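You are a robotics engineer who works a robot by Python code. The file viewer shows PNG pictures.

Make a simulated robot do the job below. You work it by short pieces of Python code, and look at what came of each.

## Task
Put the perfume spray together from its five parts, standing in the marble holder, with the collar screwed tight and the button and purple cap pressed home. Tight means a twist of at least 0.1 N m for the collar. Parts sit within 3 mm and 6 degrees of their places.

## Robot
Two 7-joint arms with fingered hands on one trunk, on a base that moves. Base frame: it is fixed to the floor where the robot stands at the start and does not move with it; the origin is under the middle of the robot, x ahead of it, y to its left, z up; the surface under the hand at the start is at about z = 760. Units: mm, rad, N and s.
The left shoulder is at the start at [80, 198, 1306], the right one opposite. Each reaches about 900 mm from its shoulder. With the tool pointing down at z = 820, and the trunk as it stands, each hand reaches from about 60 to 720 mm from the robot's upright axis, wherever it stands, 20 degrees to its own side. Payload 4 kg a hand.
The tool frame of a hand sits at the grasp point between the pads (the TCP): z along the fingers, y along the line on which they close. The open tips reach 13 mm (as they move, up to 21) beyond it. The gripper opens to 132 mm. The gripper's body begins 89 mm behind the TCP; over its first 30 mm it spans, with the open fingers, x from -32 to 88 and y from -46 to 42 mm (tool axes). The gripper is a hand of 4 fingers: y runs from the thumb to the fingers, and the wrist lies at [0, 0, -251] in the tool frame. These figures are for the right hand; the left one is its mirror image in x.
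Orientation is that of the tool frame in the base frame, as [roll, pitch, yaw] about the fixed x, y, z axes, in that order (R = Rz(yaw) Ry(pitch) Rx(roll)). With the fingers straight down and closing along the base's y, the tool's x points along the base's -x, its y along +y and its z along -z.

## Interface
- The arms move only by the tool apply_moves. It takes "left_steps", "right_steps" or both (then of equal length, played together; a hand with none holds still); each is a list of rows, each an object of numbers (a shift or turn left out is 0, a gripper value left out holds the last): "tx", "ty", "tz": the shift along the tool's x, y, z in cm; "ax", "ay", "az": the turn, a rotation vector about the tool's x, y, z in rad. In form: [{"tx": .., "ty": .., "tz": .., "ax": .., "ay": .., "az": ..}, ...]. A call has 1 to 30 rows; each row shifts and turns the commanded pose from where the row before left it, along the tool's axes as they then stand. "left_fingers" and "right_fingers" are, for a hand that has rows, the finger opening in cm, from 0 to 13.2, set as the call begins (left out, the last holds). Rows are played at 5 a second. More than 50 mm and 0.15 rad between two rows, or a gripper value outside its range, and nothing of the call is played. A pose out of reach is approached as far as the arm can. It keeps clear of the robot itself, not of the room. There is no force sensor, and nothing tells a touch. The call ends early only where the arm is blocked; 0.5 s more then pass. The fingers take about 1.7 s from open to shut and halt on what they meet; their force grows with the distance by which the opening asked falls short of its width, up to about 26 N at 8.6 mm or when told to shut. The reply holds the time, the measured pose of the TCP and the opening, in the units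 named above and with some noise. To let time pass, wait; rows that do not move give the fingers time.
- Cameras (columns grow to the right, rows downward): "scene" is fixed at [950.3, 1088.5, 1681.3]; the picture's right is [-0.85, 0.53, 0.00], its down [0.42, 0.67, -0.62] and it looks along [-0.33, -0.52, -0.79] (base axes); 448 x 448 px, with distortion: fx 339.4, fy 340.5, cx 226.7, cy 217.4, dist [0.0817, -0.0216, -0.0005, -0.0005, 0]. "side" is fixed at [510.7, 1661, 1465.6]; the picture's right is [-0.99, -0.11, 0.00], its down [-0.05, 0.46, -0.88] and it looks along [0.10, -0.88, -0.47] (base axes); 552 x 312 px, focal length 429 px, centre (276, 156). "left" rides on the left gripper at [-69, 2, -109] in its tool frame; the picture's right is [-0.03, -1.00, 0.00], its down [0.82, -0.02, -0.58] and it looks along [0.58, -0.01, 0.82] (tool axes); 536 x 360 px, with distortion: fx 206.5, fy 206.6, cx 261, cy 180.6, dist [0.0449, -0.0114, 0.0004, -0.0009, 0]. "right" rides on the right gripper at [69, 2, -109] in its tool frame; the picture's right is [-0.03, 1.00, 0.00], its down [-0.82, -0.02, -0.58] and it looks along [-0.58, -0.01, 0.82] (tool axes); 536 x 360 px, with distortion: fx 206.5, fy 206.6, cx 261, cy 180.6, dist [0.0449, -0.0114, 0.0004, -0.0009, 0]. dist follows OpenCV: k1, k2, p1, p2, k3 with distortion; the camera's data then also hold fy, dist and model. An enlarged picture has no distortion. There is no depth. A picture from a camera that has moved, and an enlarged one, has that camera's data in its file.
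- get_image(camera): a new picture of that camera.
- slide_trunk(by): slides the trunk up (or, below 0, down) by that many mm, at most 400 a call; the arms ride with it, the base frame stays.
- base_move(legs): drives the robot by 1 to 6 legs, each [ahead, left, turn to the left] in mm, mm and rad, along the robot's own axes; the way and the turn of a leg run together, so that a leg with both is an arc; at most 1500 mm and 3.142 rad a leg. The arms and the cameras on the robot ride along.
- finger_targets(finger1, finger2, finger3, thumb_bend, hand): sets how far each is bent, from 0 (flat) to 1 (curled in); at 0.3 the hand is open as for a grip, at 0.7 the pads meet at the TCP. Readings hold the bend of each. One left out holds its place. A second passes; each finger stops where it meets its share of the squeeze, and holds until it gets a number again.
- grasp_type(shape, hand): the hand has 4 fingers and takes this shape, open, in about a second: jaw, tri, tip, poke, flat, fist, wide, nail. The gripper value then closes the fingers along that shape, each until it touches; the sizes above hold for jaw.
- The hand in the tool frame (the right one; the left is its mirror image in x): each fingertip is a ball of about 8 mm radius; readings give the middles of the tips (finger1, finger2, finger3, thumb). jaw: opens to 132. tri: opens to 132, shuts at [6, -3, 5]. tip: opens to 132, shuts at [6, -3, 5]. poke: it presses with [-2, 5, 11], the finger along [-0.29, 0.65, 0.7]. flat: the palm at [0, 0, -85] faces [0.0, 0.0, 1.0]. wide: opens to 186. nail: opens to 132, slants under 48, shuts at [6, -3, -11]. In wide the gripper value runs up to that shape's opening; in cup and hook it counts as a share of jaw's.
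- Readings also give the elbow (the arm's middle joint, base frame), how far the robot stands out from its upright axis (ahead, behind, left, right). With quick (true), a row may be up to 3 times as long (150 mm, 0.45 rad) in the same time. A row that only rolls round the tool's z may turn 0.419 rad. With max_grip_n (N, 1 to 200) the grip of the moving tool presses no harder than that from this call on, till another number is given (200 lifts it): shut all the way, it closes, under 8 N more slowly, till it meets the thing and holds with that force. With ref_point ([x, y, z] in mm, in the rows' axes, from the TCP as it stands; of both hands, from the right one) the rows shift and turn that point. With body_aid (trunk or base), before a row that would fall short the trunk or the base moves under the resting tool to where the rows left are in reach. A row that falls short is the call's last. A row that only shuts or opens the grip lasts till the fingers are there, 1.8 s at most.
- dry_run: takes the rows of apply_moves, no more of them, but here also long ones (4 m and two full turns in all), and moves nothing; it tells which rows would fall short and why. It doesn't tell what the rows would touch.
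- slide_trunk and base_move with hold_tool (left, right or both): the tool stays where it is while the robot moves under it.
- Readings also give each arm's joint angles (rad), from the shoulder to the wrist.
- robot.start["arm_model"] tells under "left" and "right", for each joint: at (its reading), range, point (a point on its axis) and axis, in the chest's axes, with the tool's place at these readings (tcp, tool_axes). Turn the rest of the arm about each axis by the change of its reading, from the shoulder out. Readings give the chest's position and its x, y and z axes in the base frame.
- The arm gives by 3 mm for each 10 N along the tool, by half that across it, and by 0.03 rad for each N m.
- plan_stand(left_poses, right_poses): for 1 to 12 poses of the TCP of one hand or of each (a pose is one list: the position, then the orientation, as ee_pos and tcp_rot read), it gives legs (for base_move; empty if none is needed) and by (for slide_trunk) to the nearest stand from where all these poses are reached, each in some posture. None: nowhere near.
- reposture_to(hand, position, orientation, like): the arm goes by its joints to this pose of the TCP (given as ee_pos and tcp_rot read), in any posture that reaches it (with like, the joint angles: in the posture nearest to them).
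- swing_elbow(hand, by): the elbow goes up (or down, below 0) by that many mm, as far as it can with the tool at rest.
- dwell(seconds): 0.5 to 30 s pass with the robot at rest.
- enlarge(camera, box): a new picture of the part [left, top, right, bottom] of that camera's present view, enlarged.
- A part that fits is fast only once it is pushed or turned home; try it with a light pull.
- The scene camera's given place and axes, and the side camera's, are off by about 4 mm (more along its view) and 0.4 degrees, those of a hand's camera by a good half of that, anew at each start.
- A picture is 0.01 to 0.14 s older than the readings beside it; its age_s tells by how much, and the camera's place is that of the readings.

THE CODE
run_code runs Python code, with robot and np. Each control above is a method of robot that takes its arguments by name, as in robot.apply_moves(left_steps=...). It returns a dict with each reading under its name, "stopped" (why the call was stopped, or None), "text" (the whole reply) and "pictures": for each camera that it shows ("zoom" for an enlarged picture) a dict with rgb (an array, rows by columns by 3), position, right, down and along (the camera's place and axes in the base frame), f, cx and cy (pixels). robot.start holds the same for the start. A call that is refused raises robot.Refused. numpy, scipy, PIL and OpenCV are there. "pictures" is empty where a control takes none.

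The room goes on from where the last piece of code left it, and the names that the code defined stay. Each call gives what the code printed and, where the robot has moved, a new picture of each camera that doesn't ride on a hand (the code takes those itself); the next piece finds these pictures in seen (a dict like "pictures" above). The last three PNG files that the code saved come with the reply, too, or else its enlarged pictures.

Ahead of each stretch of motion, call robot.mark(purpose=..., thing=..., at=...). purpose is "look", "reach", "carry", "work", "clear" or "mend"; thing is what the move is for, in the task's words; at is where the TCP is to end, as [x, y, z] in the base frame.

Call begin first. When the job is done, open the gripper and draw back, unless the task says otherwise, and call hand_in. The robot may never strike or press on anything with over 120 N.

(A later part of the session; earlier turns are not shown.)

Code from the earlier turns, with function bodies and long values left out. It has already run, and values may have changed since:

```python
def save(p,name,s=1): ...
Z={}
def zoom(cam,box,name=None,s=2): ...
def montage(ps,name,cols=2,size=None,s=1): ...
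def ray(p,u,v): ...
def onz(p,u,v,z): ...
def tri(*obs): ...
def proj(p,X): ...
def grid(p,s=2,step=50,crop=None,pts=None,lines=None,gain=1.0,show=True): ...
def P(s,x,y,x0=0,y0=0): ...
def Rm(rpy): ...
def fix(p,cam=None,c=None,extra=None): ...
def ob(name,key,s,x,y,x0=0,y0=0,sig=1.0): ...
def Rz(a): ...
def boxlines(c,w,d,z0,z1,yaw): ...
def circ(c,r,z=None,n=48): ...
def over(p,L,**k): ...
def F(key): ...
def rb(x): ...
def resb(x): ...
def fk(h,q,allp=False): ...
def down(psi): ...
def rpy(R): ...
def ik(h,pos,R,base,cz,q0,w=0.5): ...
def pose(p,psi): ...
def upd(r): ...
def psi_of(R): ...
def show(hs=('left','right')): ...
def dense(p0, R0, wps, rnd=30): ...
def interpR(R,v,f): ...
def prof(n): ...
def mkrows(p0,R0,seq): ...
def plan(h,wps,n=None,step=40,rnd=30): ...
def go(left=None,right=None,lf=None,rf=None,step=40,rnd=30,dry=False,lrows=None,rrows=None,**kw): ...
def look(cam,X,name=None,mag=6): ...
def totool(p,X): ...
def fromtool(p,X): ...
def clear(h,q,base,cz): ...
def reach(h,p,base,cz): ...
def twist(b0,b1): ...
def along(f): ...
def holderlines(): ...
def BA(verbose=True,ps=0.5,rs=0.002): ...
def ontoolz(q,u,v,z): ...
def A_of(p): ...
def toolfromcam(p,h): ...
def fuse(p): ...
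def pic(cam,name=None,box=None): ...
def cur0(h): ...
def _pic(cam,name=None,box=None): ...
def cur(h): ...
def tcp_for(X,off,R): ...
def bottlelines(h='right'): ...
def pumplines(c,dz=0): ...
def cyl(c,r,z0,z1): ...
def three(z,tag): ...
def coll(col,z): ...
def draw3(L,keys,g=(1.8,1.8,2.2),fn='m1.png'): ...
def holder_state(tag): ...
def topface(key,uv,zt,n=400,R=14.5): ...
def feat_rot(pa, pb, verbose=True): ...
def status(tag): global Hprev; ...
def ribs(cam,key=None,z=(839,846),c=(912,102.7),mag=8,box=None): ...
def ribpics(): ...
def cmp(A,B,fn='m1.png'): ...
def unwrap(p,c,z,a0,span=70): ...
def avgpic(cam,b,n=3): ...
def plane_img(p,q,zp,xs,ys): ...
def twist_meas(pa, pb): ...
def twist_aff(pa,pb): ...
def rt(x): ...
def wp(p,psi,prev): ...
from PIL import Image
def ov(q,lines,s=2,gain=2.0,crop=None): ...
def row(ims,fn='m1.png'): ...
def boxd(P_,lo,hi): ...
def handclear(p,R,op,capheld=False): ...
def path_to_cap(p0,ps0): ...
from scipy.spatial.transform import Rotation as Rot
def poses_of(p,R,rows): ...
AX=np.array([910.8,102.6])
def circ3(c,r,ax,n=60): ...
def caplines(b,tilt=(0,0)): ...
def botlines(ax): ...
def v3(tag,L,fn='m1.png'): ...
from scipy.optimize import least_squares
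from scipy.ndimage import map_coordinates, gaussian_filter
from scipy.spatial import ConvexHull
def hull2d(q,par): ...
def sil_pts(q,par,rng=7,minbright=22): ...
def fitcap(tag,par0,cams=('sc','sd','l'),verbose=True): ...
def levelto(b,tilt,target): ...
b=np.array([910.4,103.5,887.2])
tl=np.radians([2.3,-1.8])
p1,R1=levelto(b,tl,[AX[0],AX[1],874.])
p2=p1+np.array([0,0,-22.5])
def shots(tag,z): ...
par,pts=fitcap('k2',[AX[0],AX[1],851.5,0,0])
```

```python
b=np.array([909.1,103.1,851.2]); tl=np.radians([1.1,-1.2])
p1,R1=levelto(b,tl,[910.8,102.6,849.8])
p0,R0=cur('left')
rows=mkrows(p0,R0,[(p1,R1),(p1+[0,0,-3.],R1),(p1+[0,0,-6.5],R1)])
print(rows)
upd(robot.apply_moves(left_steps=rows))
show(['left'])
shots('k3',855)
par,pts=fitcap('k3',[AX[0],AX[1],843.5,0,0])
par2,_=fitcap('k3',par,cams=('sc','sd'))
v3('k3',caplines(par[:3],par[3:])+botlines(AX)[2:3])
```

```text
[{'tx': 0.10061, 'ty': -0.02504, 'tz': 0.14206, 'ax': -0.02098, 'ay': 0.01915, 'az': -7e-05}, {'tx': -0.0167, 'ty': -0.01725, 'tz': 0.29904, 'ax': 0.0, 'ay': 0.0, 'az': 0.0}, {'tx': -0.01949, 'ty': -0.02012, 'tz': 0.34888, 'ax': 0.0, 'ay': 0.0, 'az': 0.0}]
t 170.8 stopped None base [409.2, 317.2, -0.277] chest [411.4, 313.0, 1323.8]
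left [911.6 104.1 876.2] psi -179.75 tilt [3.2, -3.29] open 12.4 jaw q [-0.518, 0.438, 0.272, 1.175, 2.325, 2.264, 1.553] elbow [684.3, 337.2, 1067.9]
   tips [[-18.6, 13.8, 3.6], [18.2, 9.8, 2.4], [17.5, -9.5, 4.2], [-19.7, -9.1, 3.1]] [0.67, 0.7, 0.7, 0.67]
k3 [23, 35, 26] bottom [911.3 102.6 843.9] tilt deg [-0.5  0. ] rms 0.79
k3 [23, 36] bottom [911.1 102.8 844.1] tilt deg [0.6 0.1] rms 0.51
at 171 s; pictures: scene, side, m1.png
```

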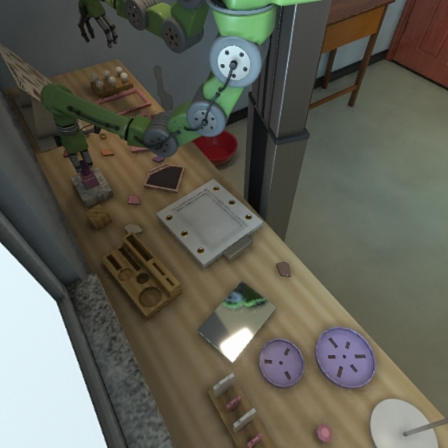

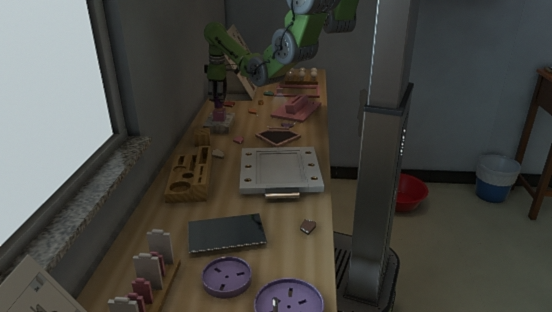

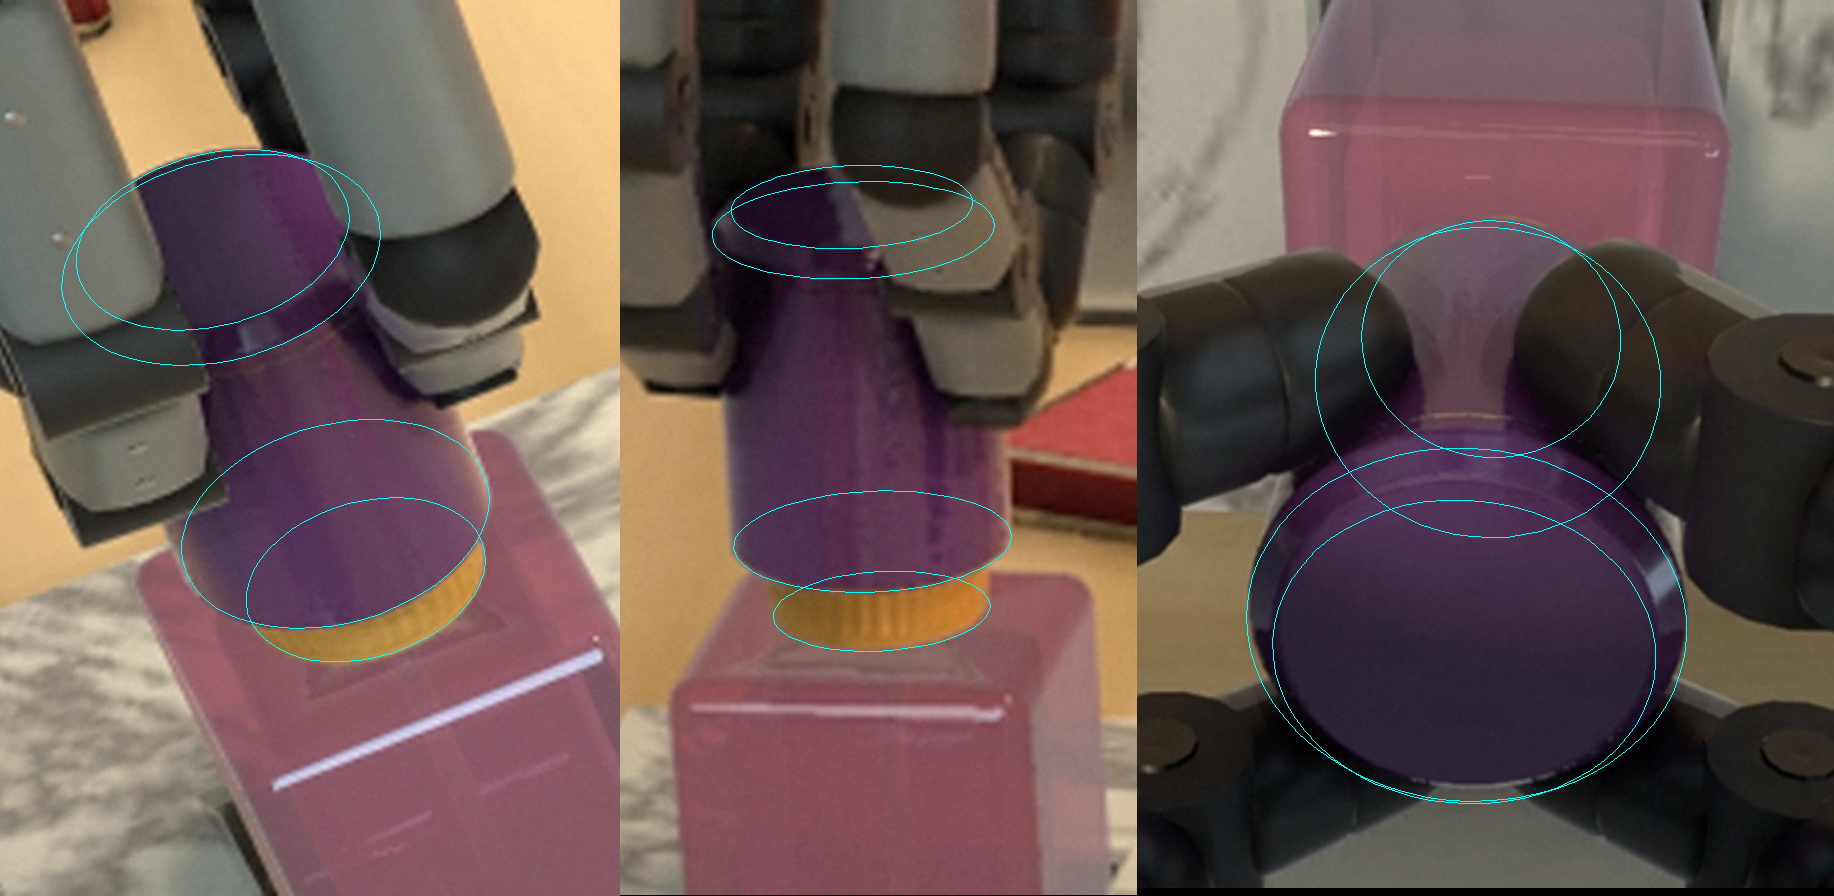

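```python
robot.mark(purpose="work",thing="purple cap",at=[911.6,104.1,866])
def vrows(ds):
    p0,R0=cur('left'); out=[]
    for d in ds:
        t=R0.T@np.array([0,0,d])/10; out.append({'tx':float(t[0]),'ty':float(t[1]),'tz':float(t[2])})
    return out
upd(robot.apply_moves(left_steps=vrows([-4,-4,-3,-2,-1.5,0])))
show(['left'])
shots('k4',850)
par,pts=fitcap('k4',[AX[0],AX[1],835.5,0,0])
par2,_=fitcap('k4',par,cams=('sc','sd'))
v3('k4',caplines(par2[:3],par2[3:]))
```

```text
t 172.1 stopped None base [409.2, 317.2, -0.277] chest [409.6, 315.5, 1324.8]
left [913.2 102.5 868.3] psi -179.79 tilt [3.39, -3.58] open 12.7 jaw q [-0.517, 0.445, 0.25, 1.166, 2.358, 2.217, 1.583] elbow [683.5, 339.6, 1064.8]
   tips [[-18.6, 13.8, 3.6], [18.3, 7.8, 3.5], [17.5, -9.5, 4.2], [-19.7, -9.1, 3.1]] [0.67, 0.7, 0.7, 0.67]
k4 [10, 26, 23] bottom [910.6 102.9 835.5] tilt deg [ 2.2 -2.6] rms 0.6
k4 [10, 27] bottom [910.9 102.  835.9] tilt deg [1.3 1.3] rms 0.55
at 172 s; pictures: scene, side, m1.png
```

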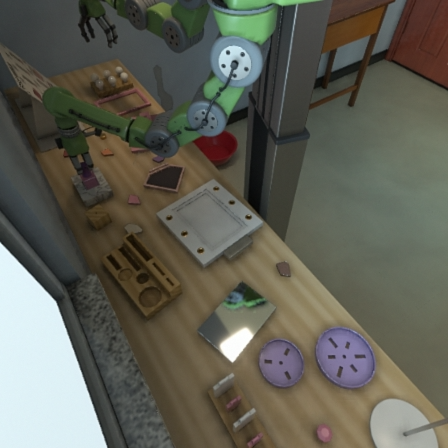

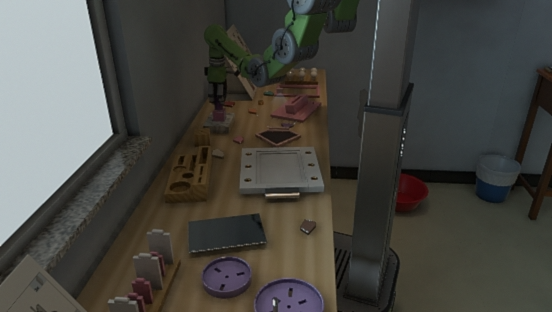

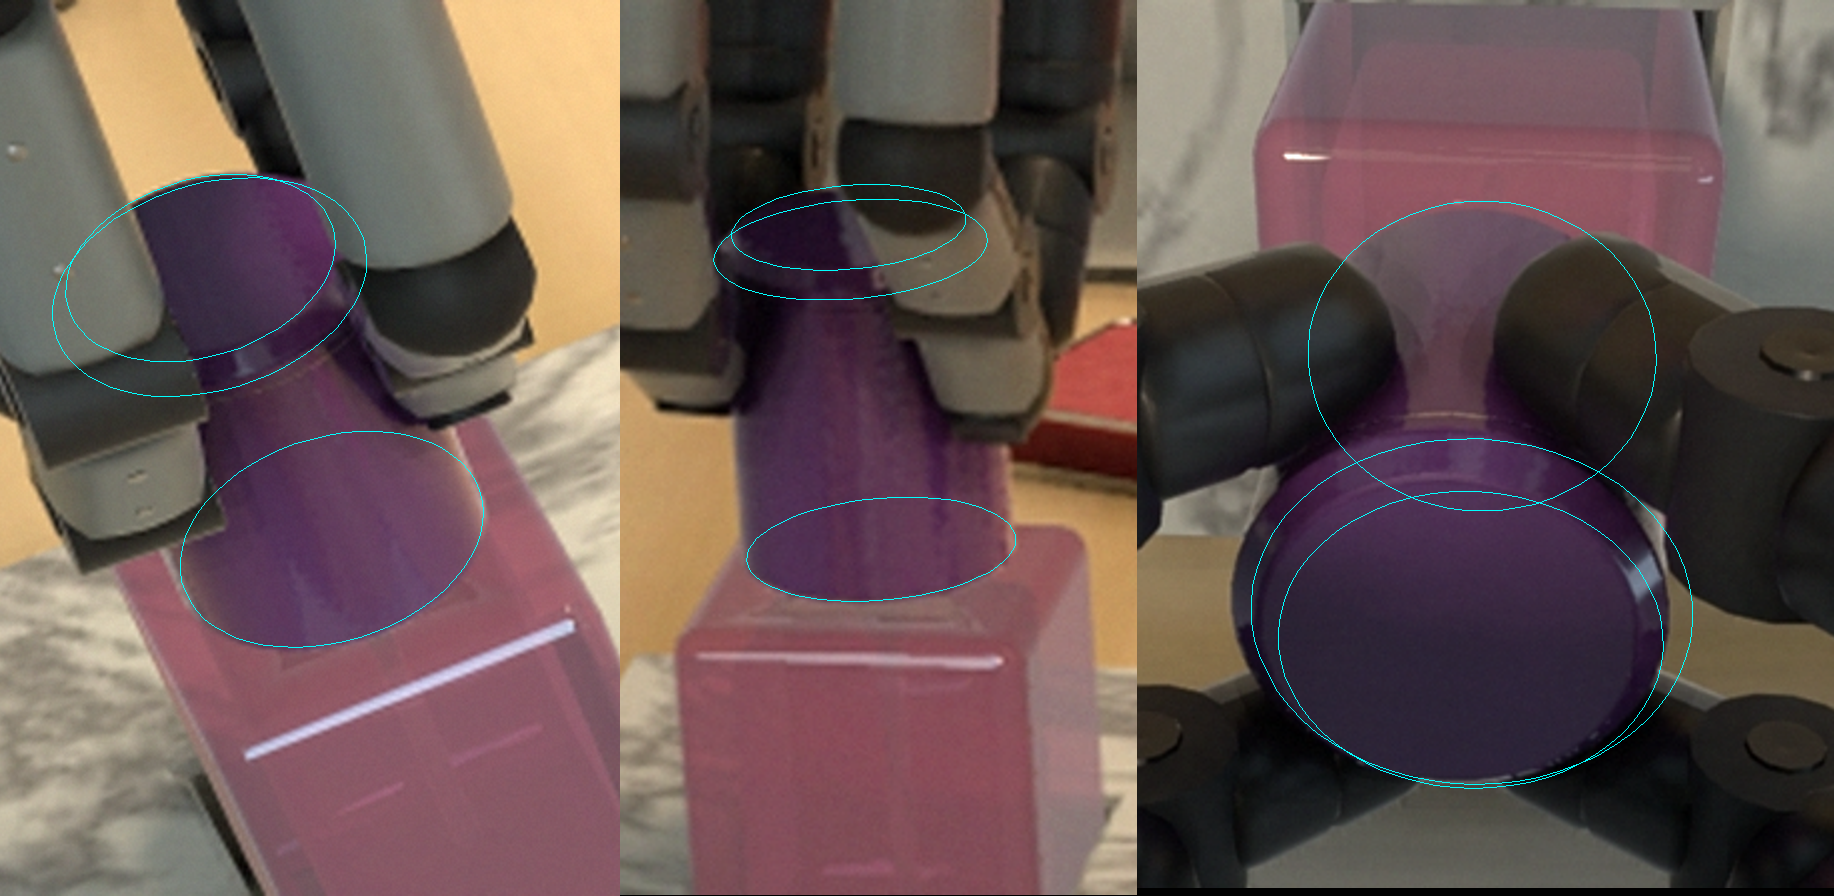

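```python
upd(robot.apply_moves(left_steps=vrows([-2,-2,0]),left_fingers=0,max_grip_n=22))
show(['left'])
shots('k5',850)
par3,pts=fitcap('k5',[AX[0],AX[1],835.5,0,0])
par4,_=fitcap('k5',par3,cams=('sc','sd'))
v3('k5',caplines(par2[:3],par2[3:]))
```

```text
t 172.8 stopped None base [409.2, 317.2, -0.277] chest [408.1, 315.7, 1324.7]
left [912.9 102.7 868.4] psi -179.76 tilt [3.54, -3.81] open 13.4 jaw q [-0.517, 0.449, 0.244, 1.164, 2.367, 2.204, 1.588] elbow [687.2, 336.6, 1066.8]
   tips [[-18.6, 14.1, 3.2], [18.3, 7.8, 3.5], [17.5, -9.5, 4.2], [-19.9, -7.5, 1.8]] [0.67, 0.7, 0.7, 0.67]
k5 [9, 32, 26] bottom [911.2 101.4 835.2] tilt deg [1.5 0.1] rms 0.57
k5 [10, 26] bottom [910.9 102.1 835.8] tilt deg [1.9 0.3] rms 0.7
at 173 s; pictures: scene, side, m1.png
```

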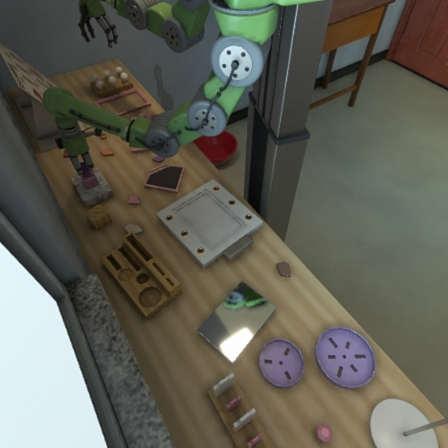

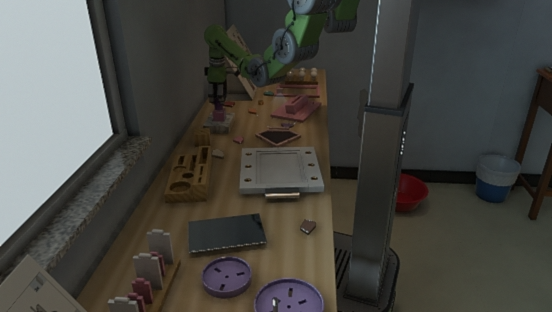

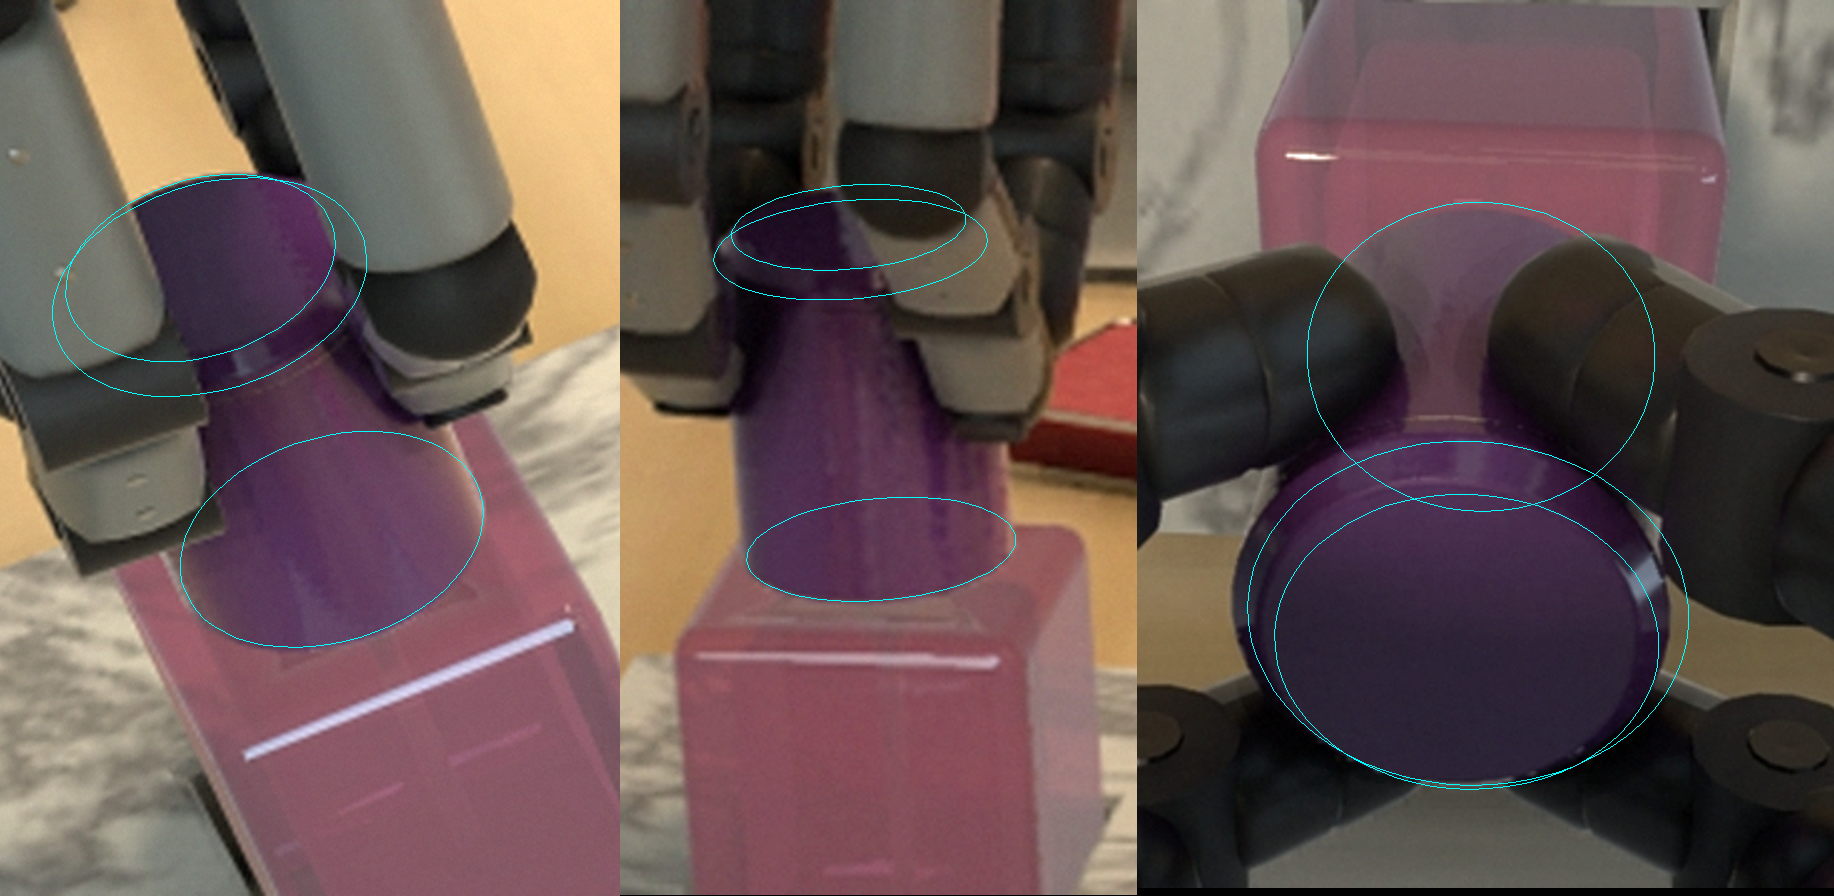

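```python
robot.mark(purpose="work",thing="purple cap",at=[911.6,104.1,871.5])
upd(robot.apply_moves(left_steps=vrows([5,5,2,1.5,0]),left_fingers=0,max_grip_n=16))
show(['left'])
shots('k6',850)
par5,pts=fitcap('k6',[AX[0],AX[1],838,0,0])
par6,_=fitcap('k6',par5,cams=('sc','sd'))
v3('k6',caplines(par2[:3],par2[3:]))
```

```text
t 174.0 stopped None base [409.3, 317.1, -0.277] chest [411.8, 314.5, 1324.7]
left [911.5 102.8 870.7] psi -179.75 tilt [3.14, -3.25] open 12.1 jaw q [-0.52, 0.44, 0.26, 1.171, 2.339, 2.241, 1.569] elbow [685.2, 335.8, 1070.6]
   tips [[-17.9, 13.9, 4.5], [18.3, 7.8, 3.5], [18.8, -8.5, 4.3], [-20.4, -9.2, 2.8]] [0.67, 0.7, 0.7, 0.67]
k6 [10, 24, 22] bottom [910.7 102.2 837. ] tilt deg [ 1.  -1.6] rms 0.71
k6 [9, 26] bottom [910.4 102.8 837.9] tilt deg [1.5 0. ] rms 0.73
at 174 s; pictures: scene, side, m1.png
```

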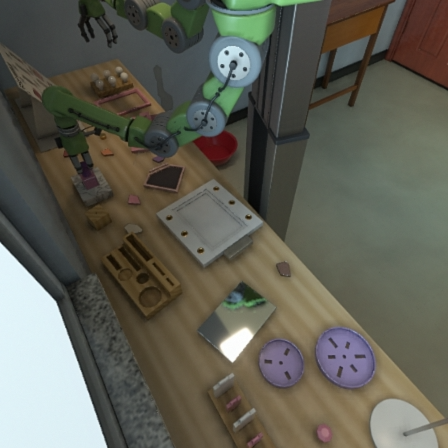

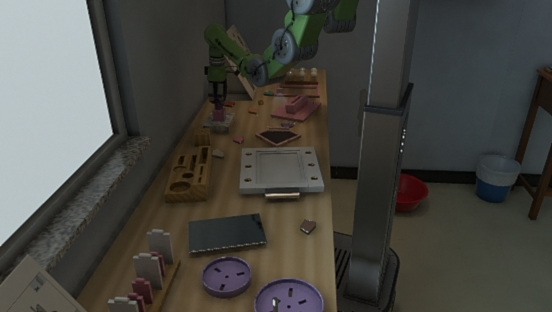

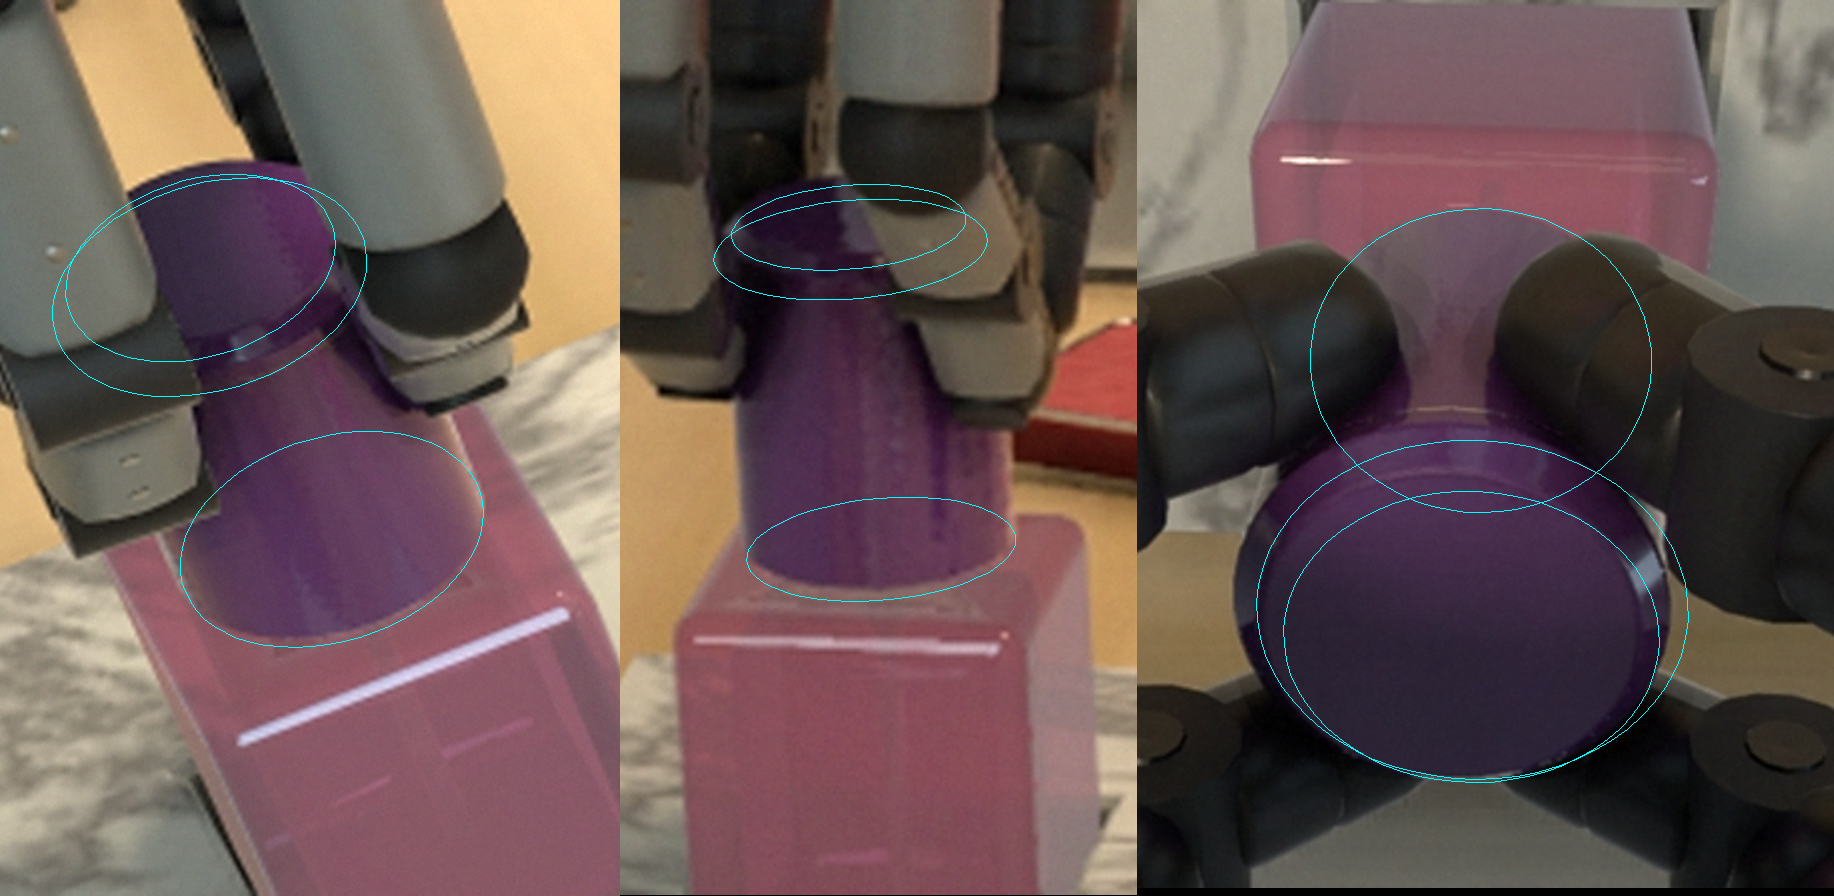

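```python
robot.mark(purpose="work",thing="purple cap",at=[911.6,103.5,868])
upd(robot.apply_moves(left_steps=vrows([-4.5])))
robot.mark(purpose="clear",thing="purple cap",at=[860,200,975])
p0,R0=cur('left')
rows=[{'tz':0.0}]+plan('left',[(p0+[0,0,45.],R0),(np.array([860,200,975.]),down(np.pi))],step=30,rnd=15)
print(len(rows))
r=robot.dry_run(left_steps=rows); print(r['text'][:200])
if 'every row is in reach' in r['text']:
    upd(robot.apply_moves(left_steps=rows,left_fingers=7.0,max_grip_n=200))
show(['left'])
shots('k7',845)
par7,pts=fitcap('k7',[AX[0],AX[1],835.5,0,0])
par8,_=fitcap('k7',par7,cams=('sc','sd'))
v3('k7',caplines(par8[:3],par8[3:]))
```

```text
9
every row is in reach
left fingertips at the last pose, as now bent (base frame): [[841.0, 187.0, 969.0], [877.0, 192.0, 970.0], [877.0, 210.0, 969.0], [839.0, 210.0, 970.0]]
t 177.4 stopped None base [409.2, 317.2, -0.277] chest [411.6, 314.5, 1334.4]
left [859.  201.1 972.7] psi 179.92 tilt [0.02, 0.01] open 70.2 jaw q [-0.447, -0.14, 1.164, 1.042, 1.829, 2.88, 0.983] elbow [641.4, 392.9, 1113.9]
   tips [[-18.4, 43.5, 5.2], [17.9, 42.6, 4.5], [17.8, -43.1, 4.8], [-18.0, -42.6, 5.0]] [0.49, 0.49, 0.49, 0.48]
k7 [45, 39, 23] bottom [912.2 102.6 836. ] tilt deg [0.1 0.9] rms 0.45
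k7 [43, 38] bottom [912.2 103.1 835.8] tilt deg [ 0.4 -0.8] rms 0.28
at 177 s; pictures: scene, side, m1.png
```

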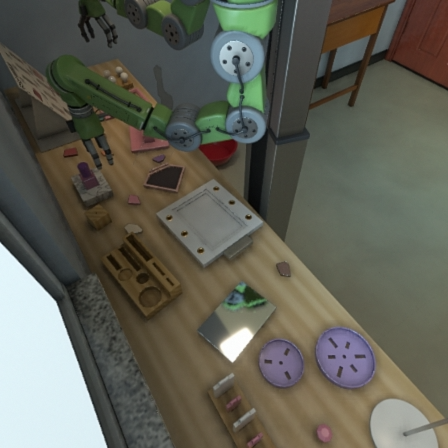

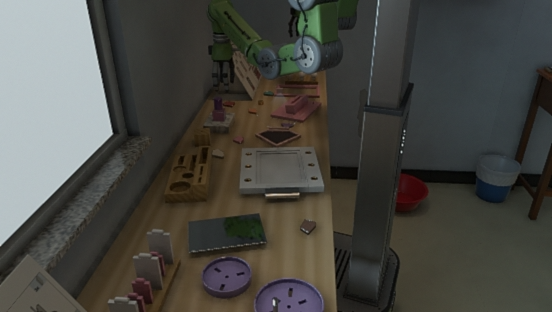

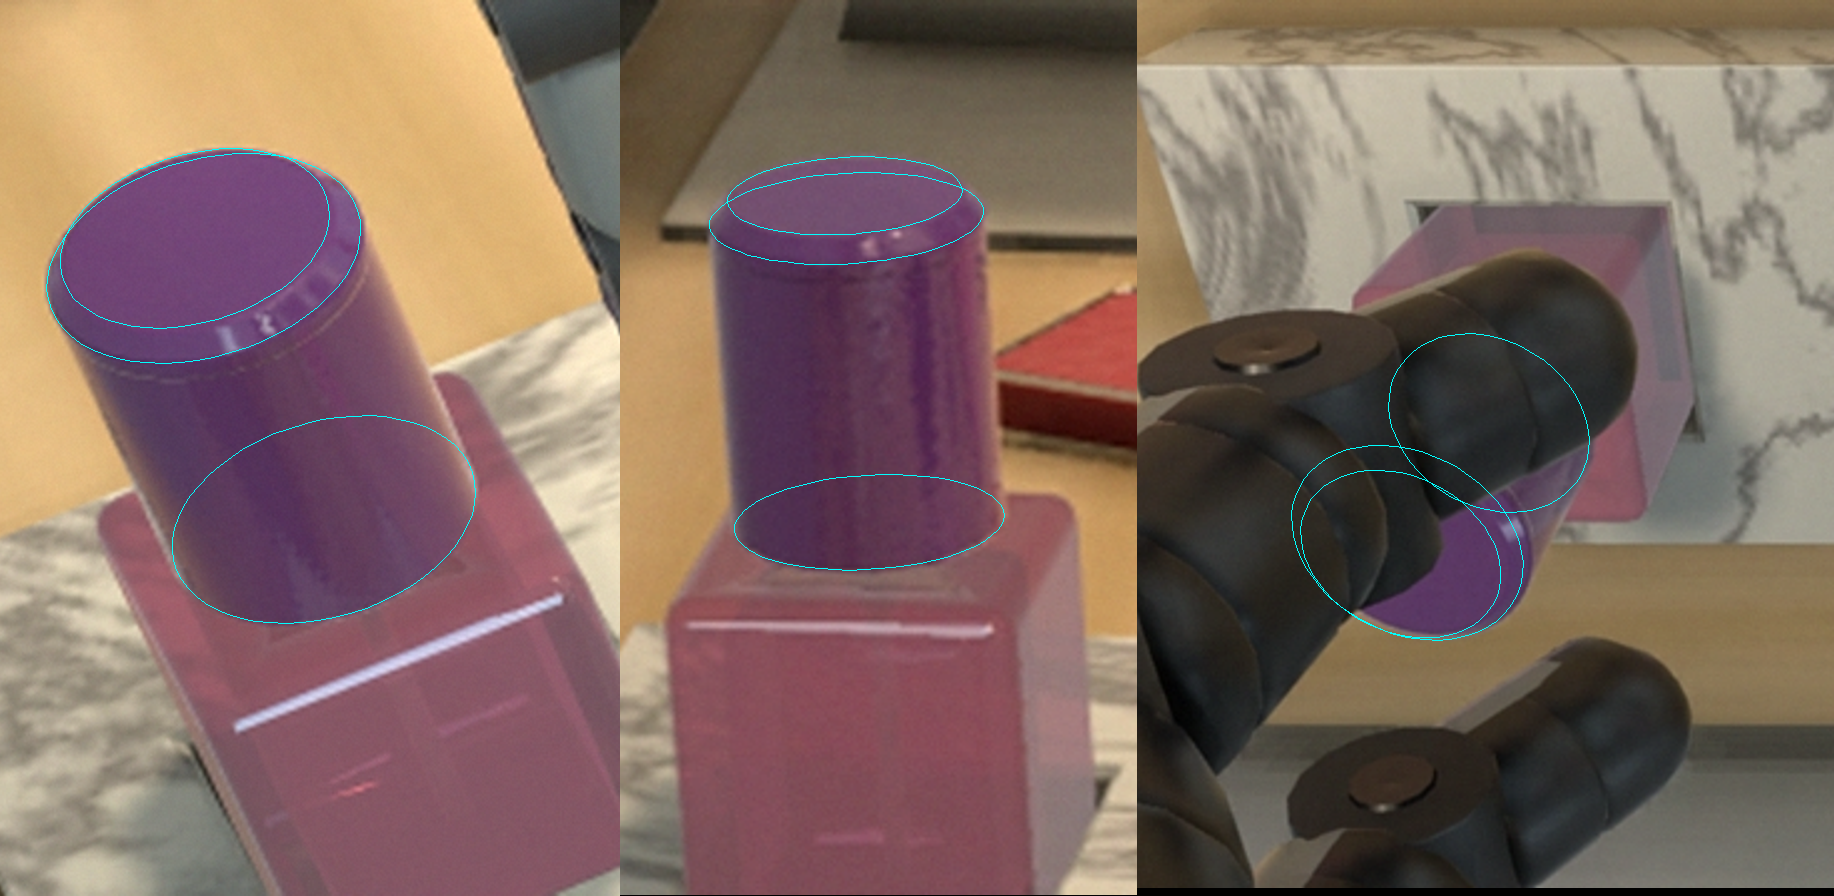

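```python
a=look('scene',[911.5,103,815],None,mag=7); b=look('side',[911.5,103,815],None,mag=6.5); c_=look('right',[911.5,103,835],None,mag=8)
try:
    HL=holderlines()
except Exception as e:
    print(e); HL=[]
row([ov(fix(a),HL,s=1.6,gain=2.0),ov(fix(b),HL,s=2.3,gain=2.2,crop=(130,0,430,312)),ov(fix(c_),[],s=2,gain=1.8,crop=(150,0,390,360))],'m1.png')
s0=robot.start['pictures']
sc=robot.get_image(camera='scene')['pictures']['scene']; sd=robot.get_image(camera='side')['pictures']['side']
def up(x,s,g=1.6): 
    im=Image.fromarray(np.clip(x.astype(float)*g,0,255).astype(np.uint8)); return im.resize((int(im.size[0]*s),int(im.size[1]*s)),Image.BICUBIC)
row([up(s0['scene']['rgb'],2.1),up(sc['rgb'],2.1)],'m2.png')
row([up(s0['side']['rgb'][10:,130:400],3.3,2),up(sd['rgb'][10:,130:400],3.3,2)],'m3.png')
```

```text
at 177 s; pictures: m1.png, m2.png, m3.png
```

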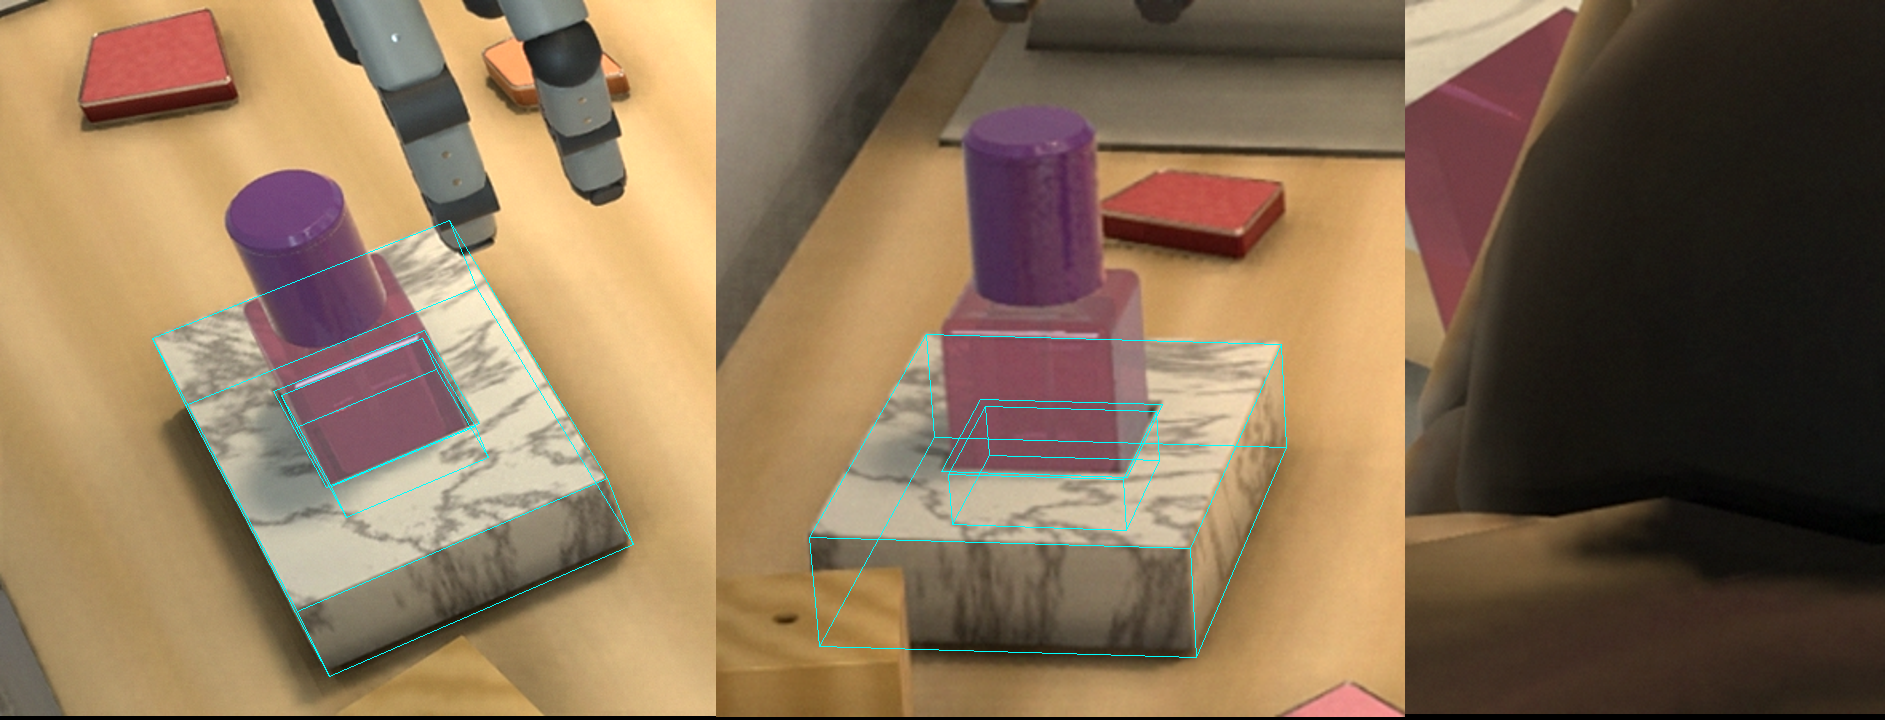

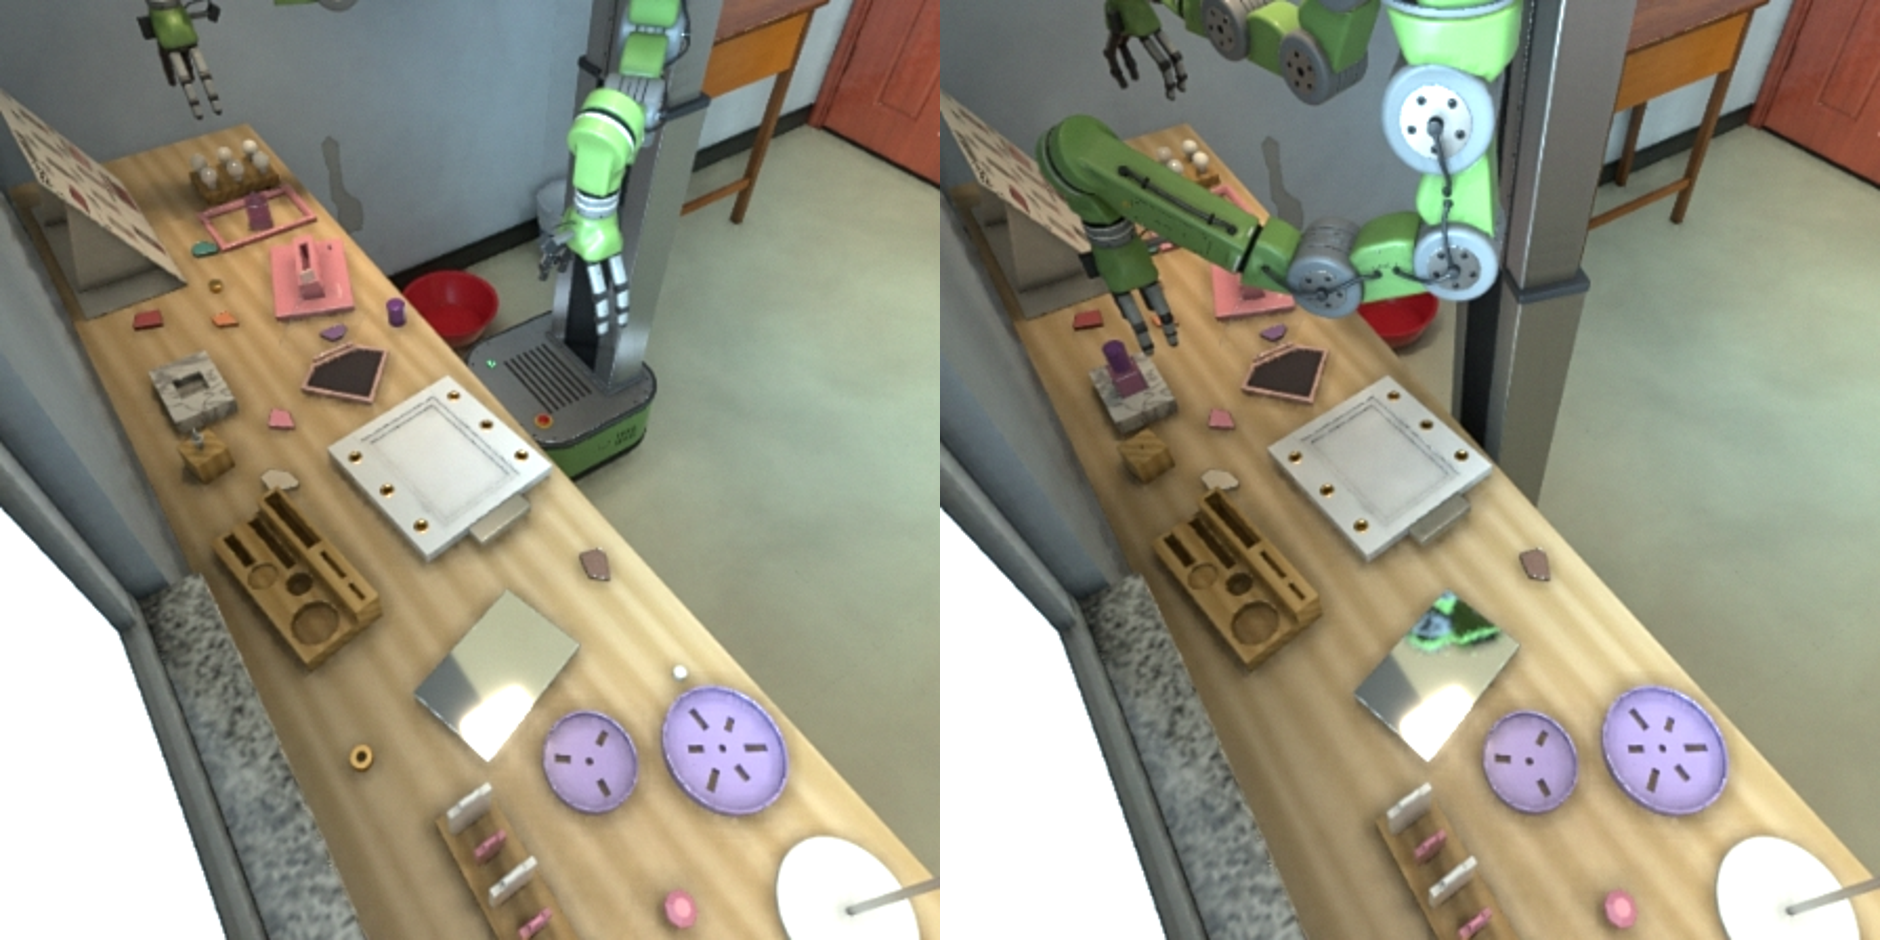

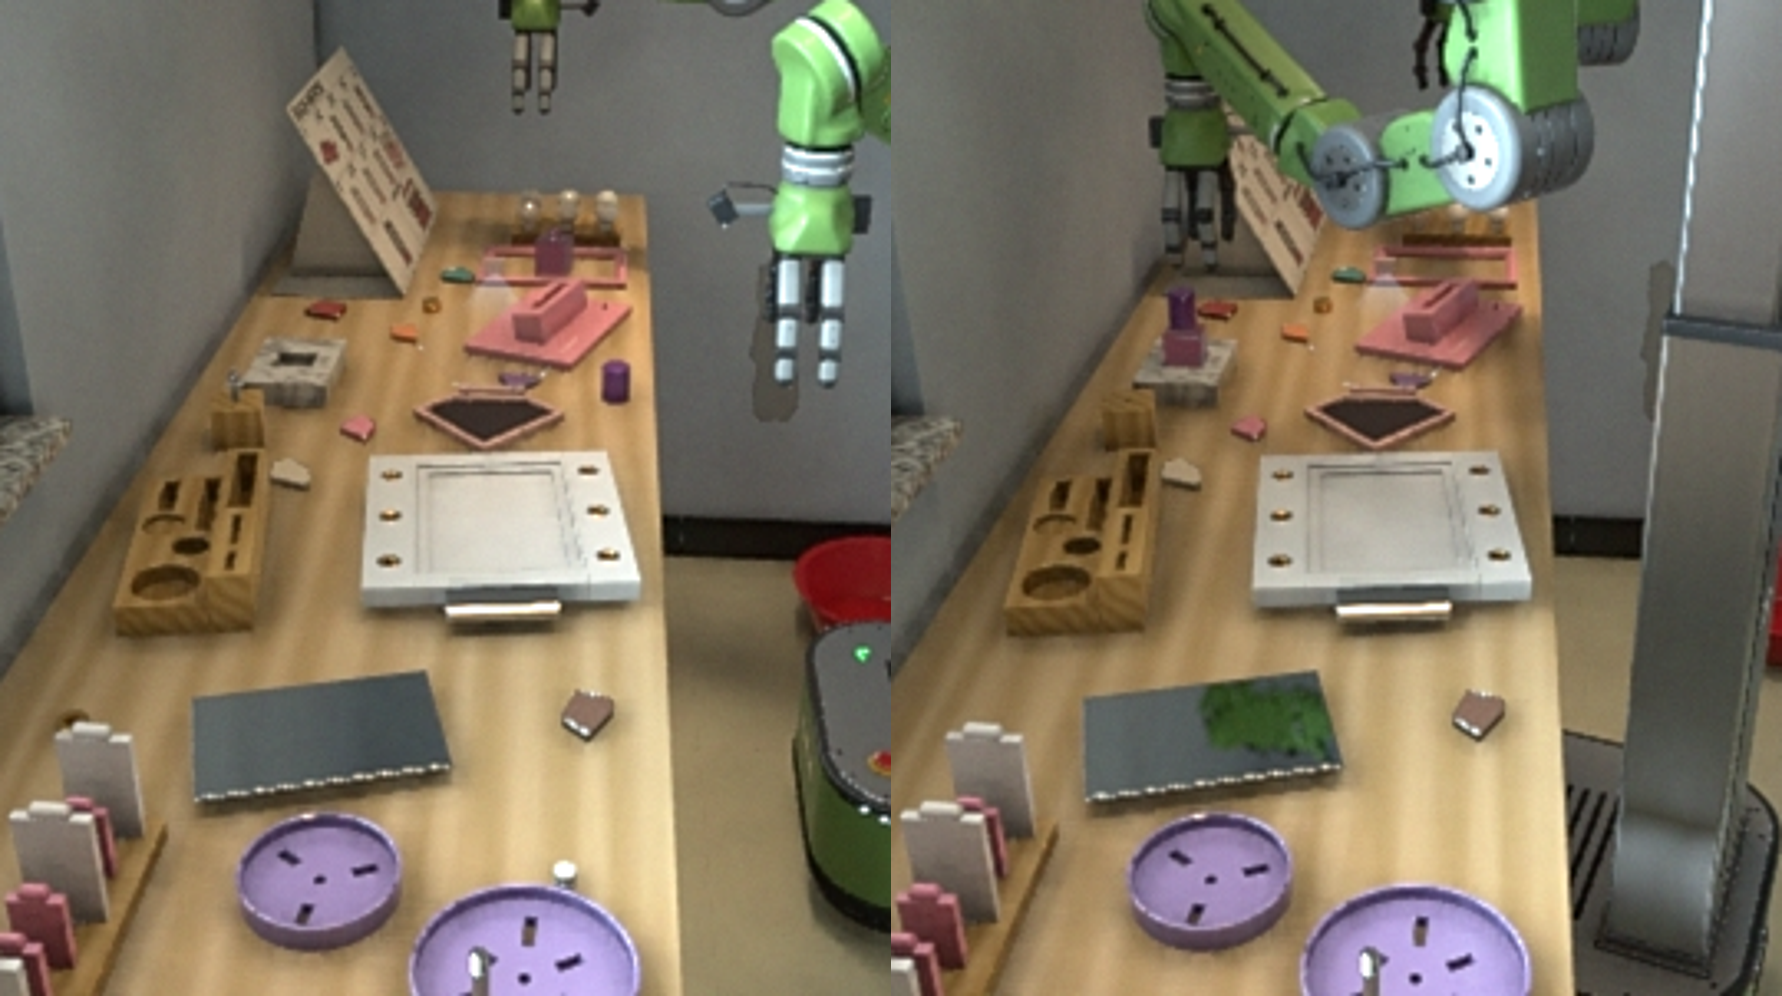

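```python
c_=look('right',[880,-320,880],None,mag=2.2)
row([ov(c_,[],s=3,gain=1.5)],'m1.png')
print([k for k in Z.keys() if 'card' in k.lower()])
```

```text
['sd_card', 'sd_card2']
at 177 s; pictures: m1.png
```

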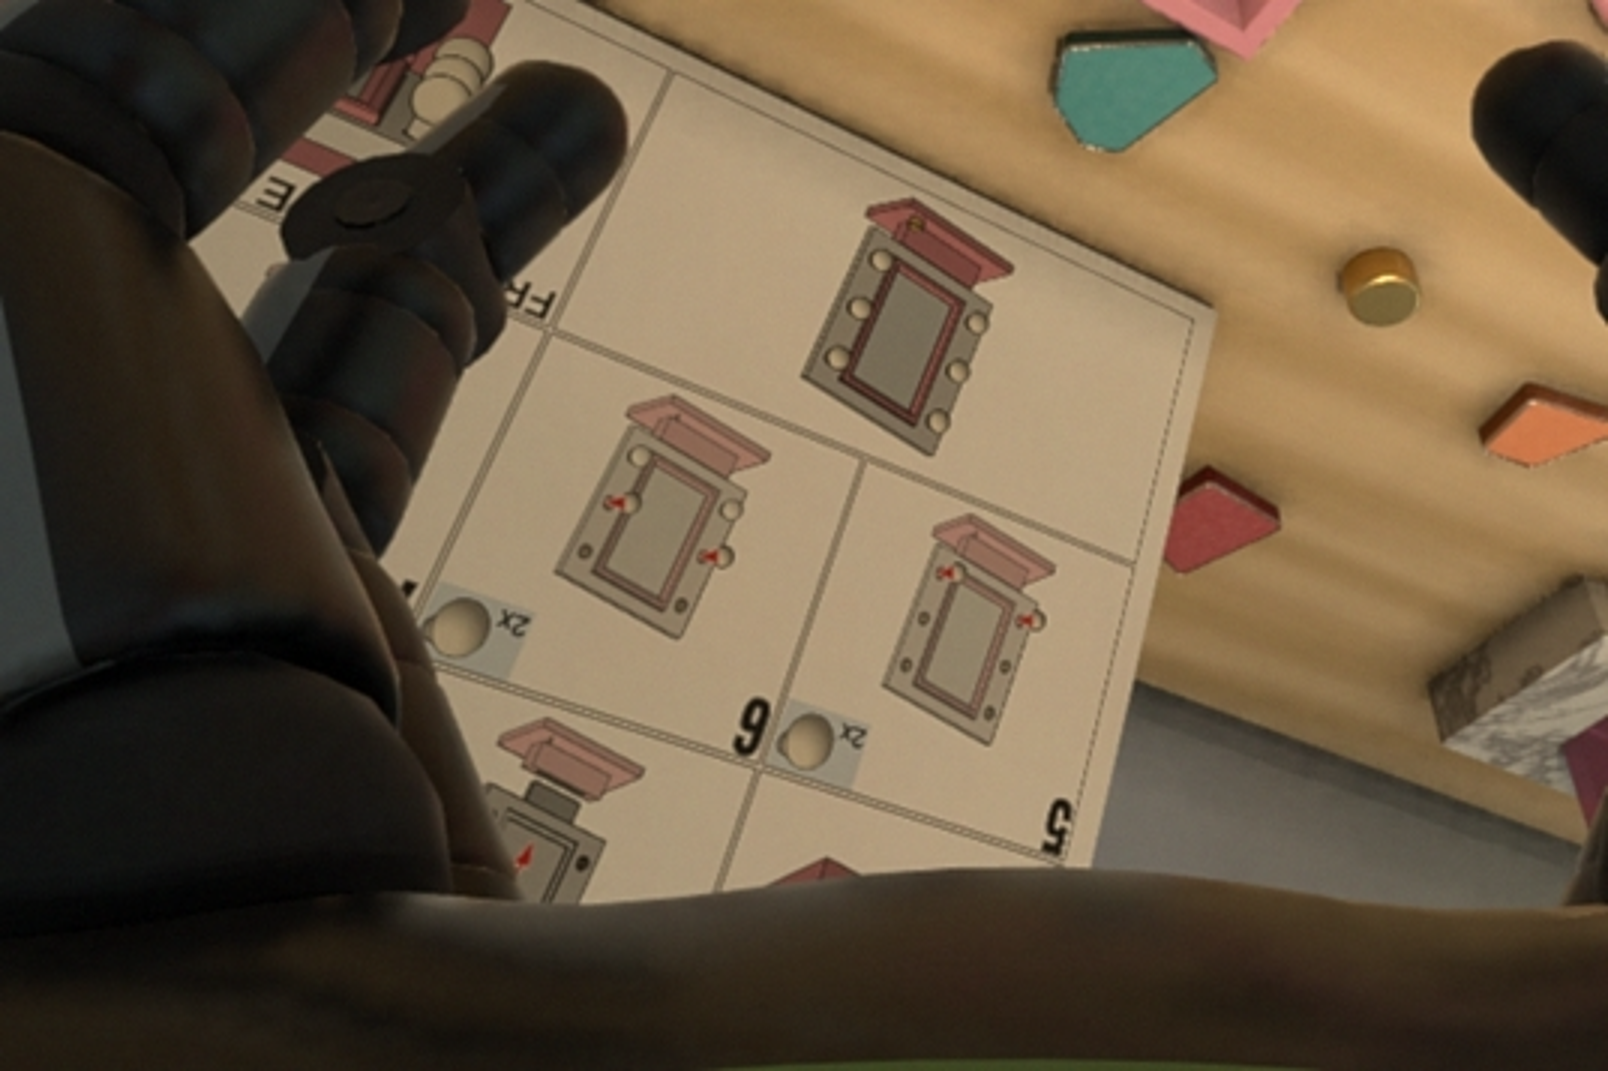

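Request:
hand_in()

```text
Handed in.
```

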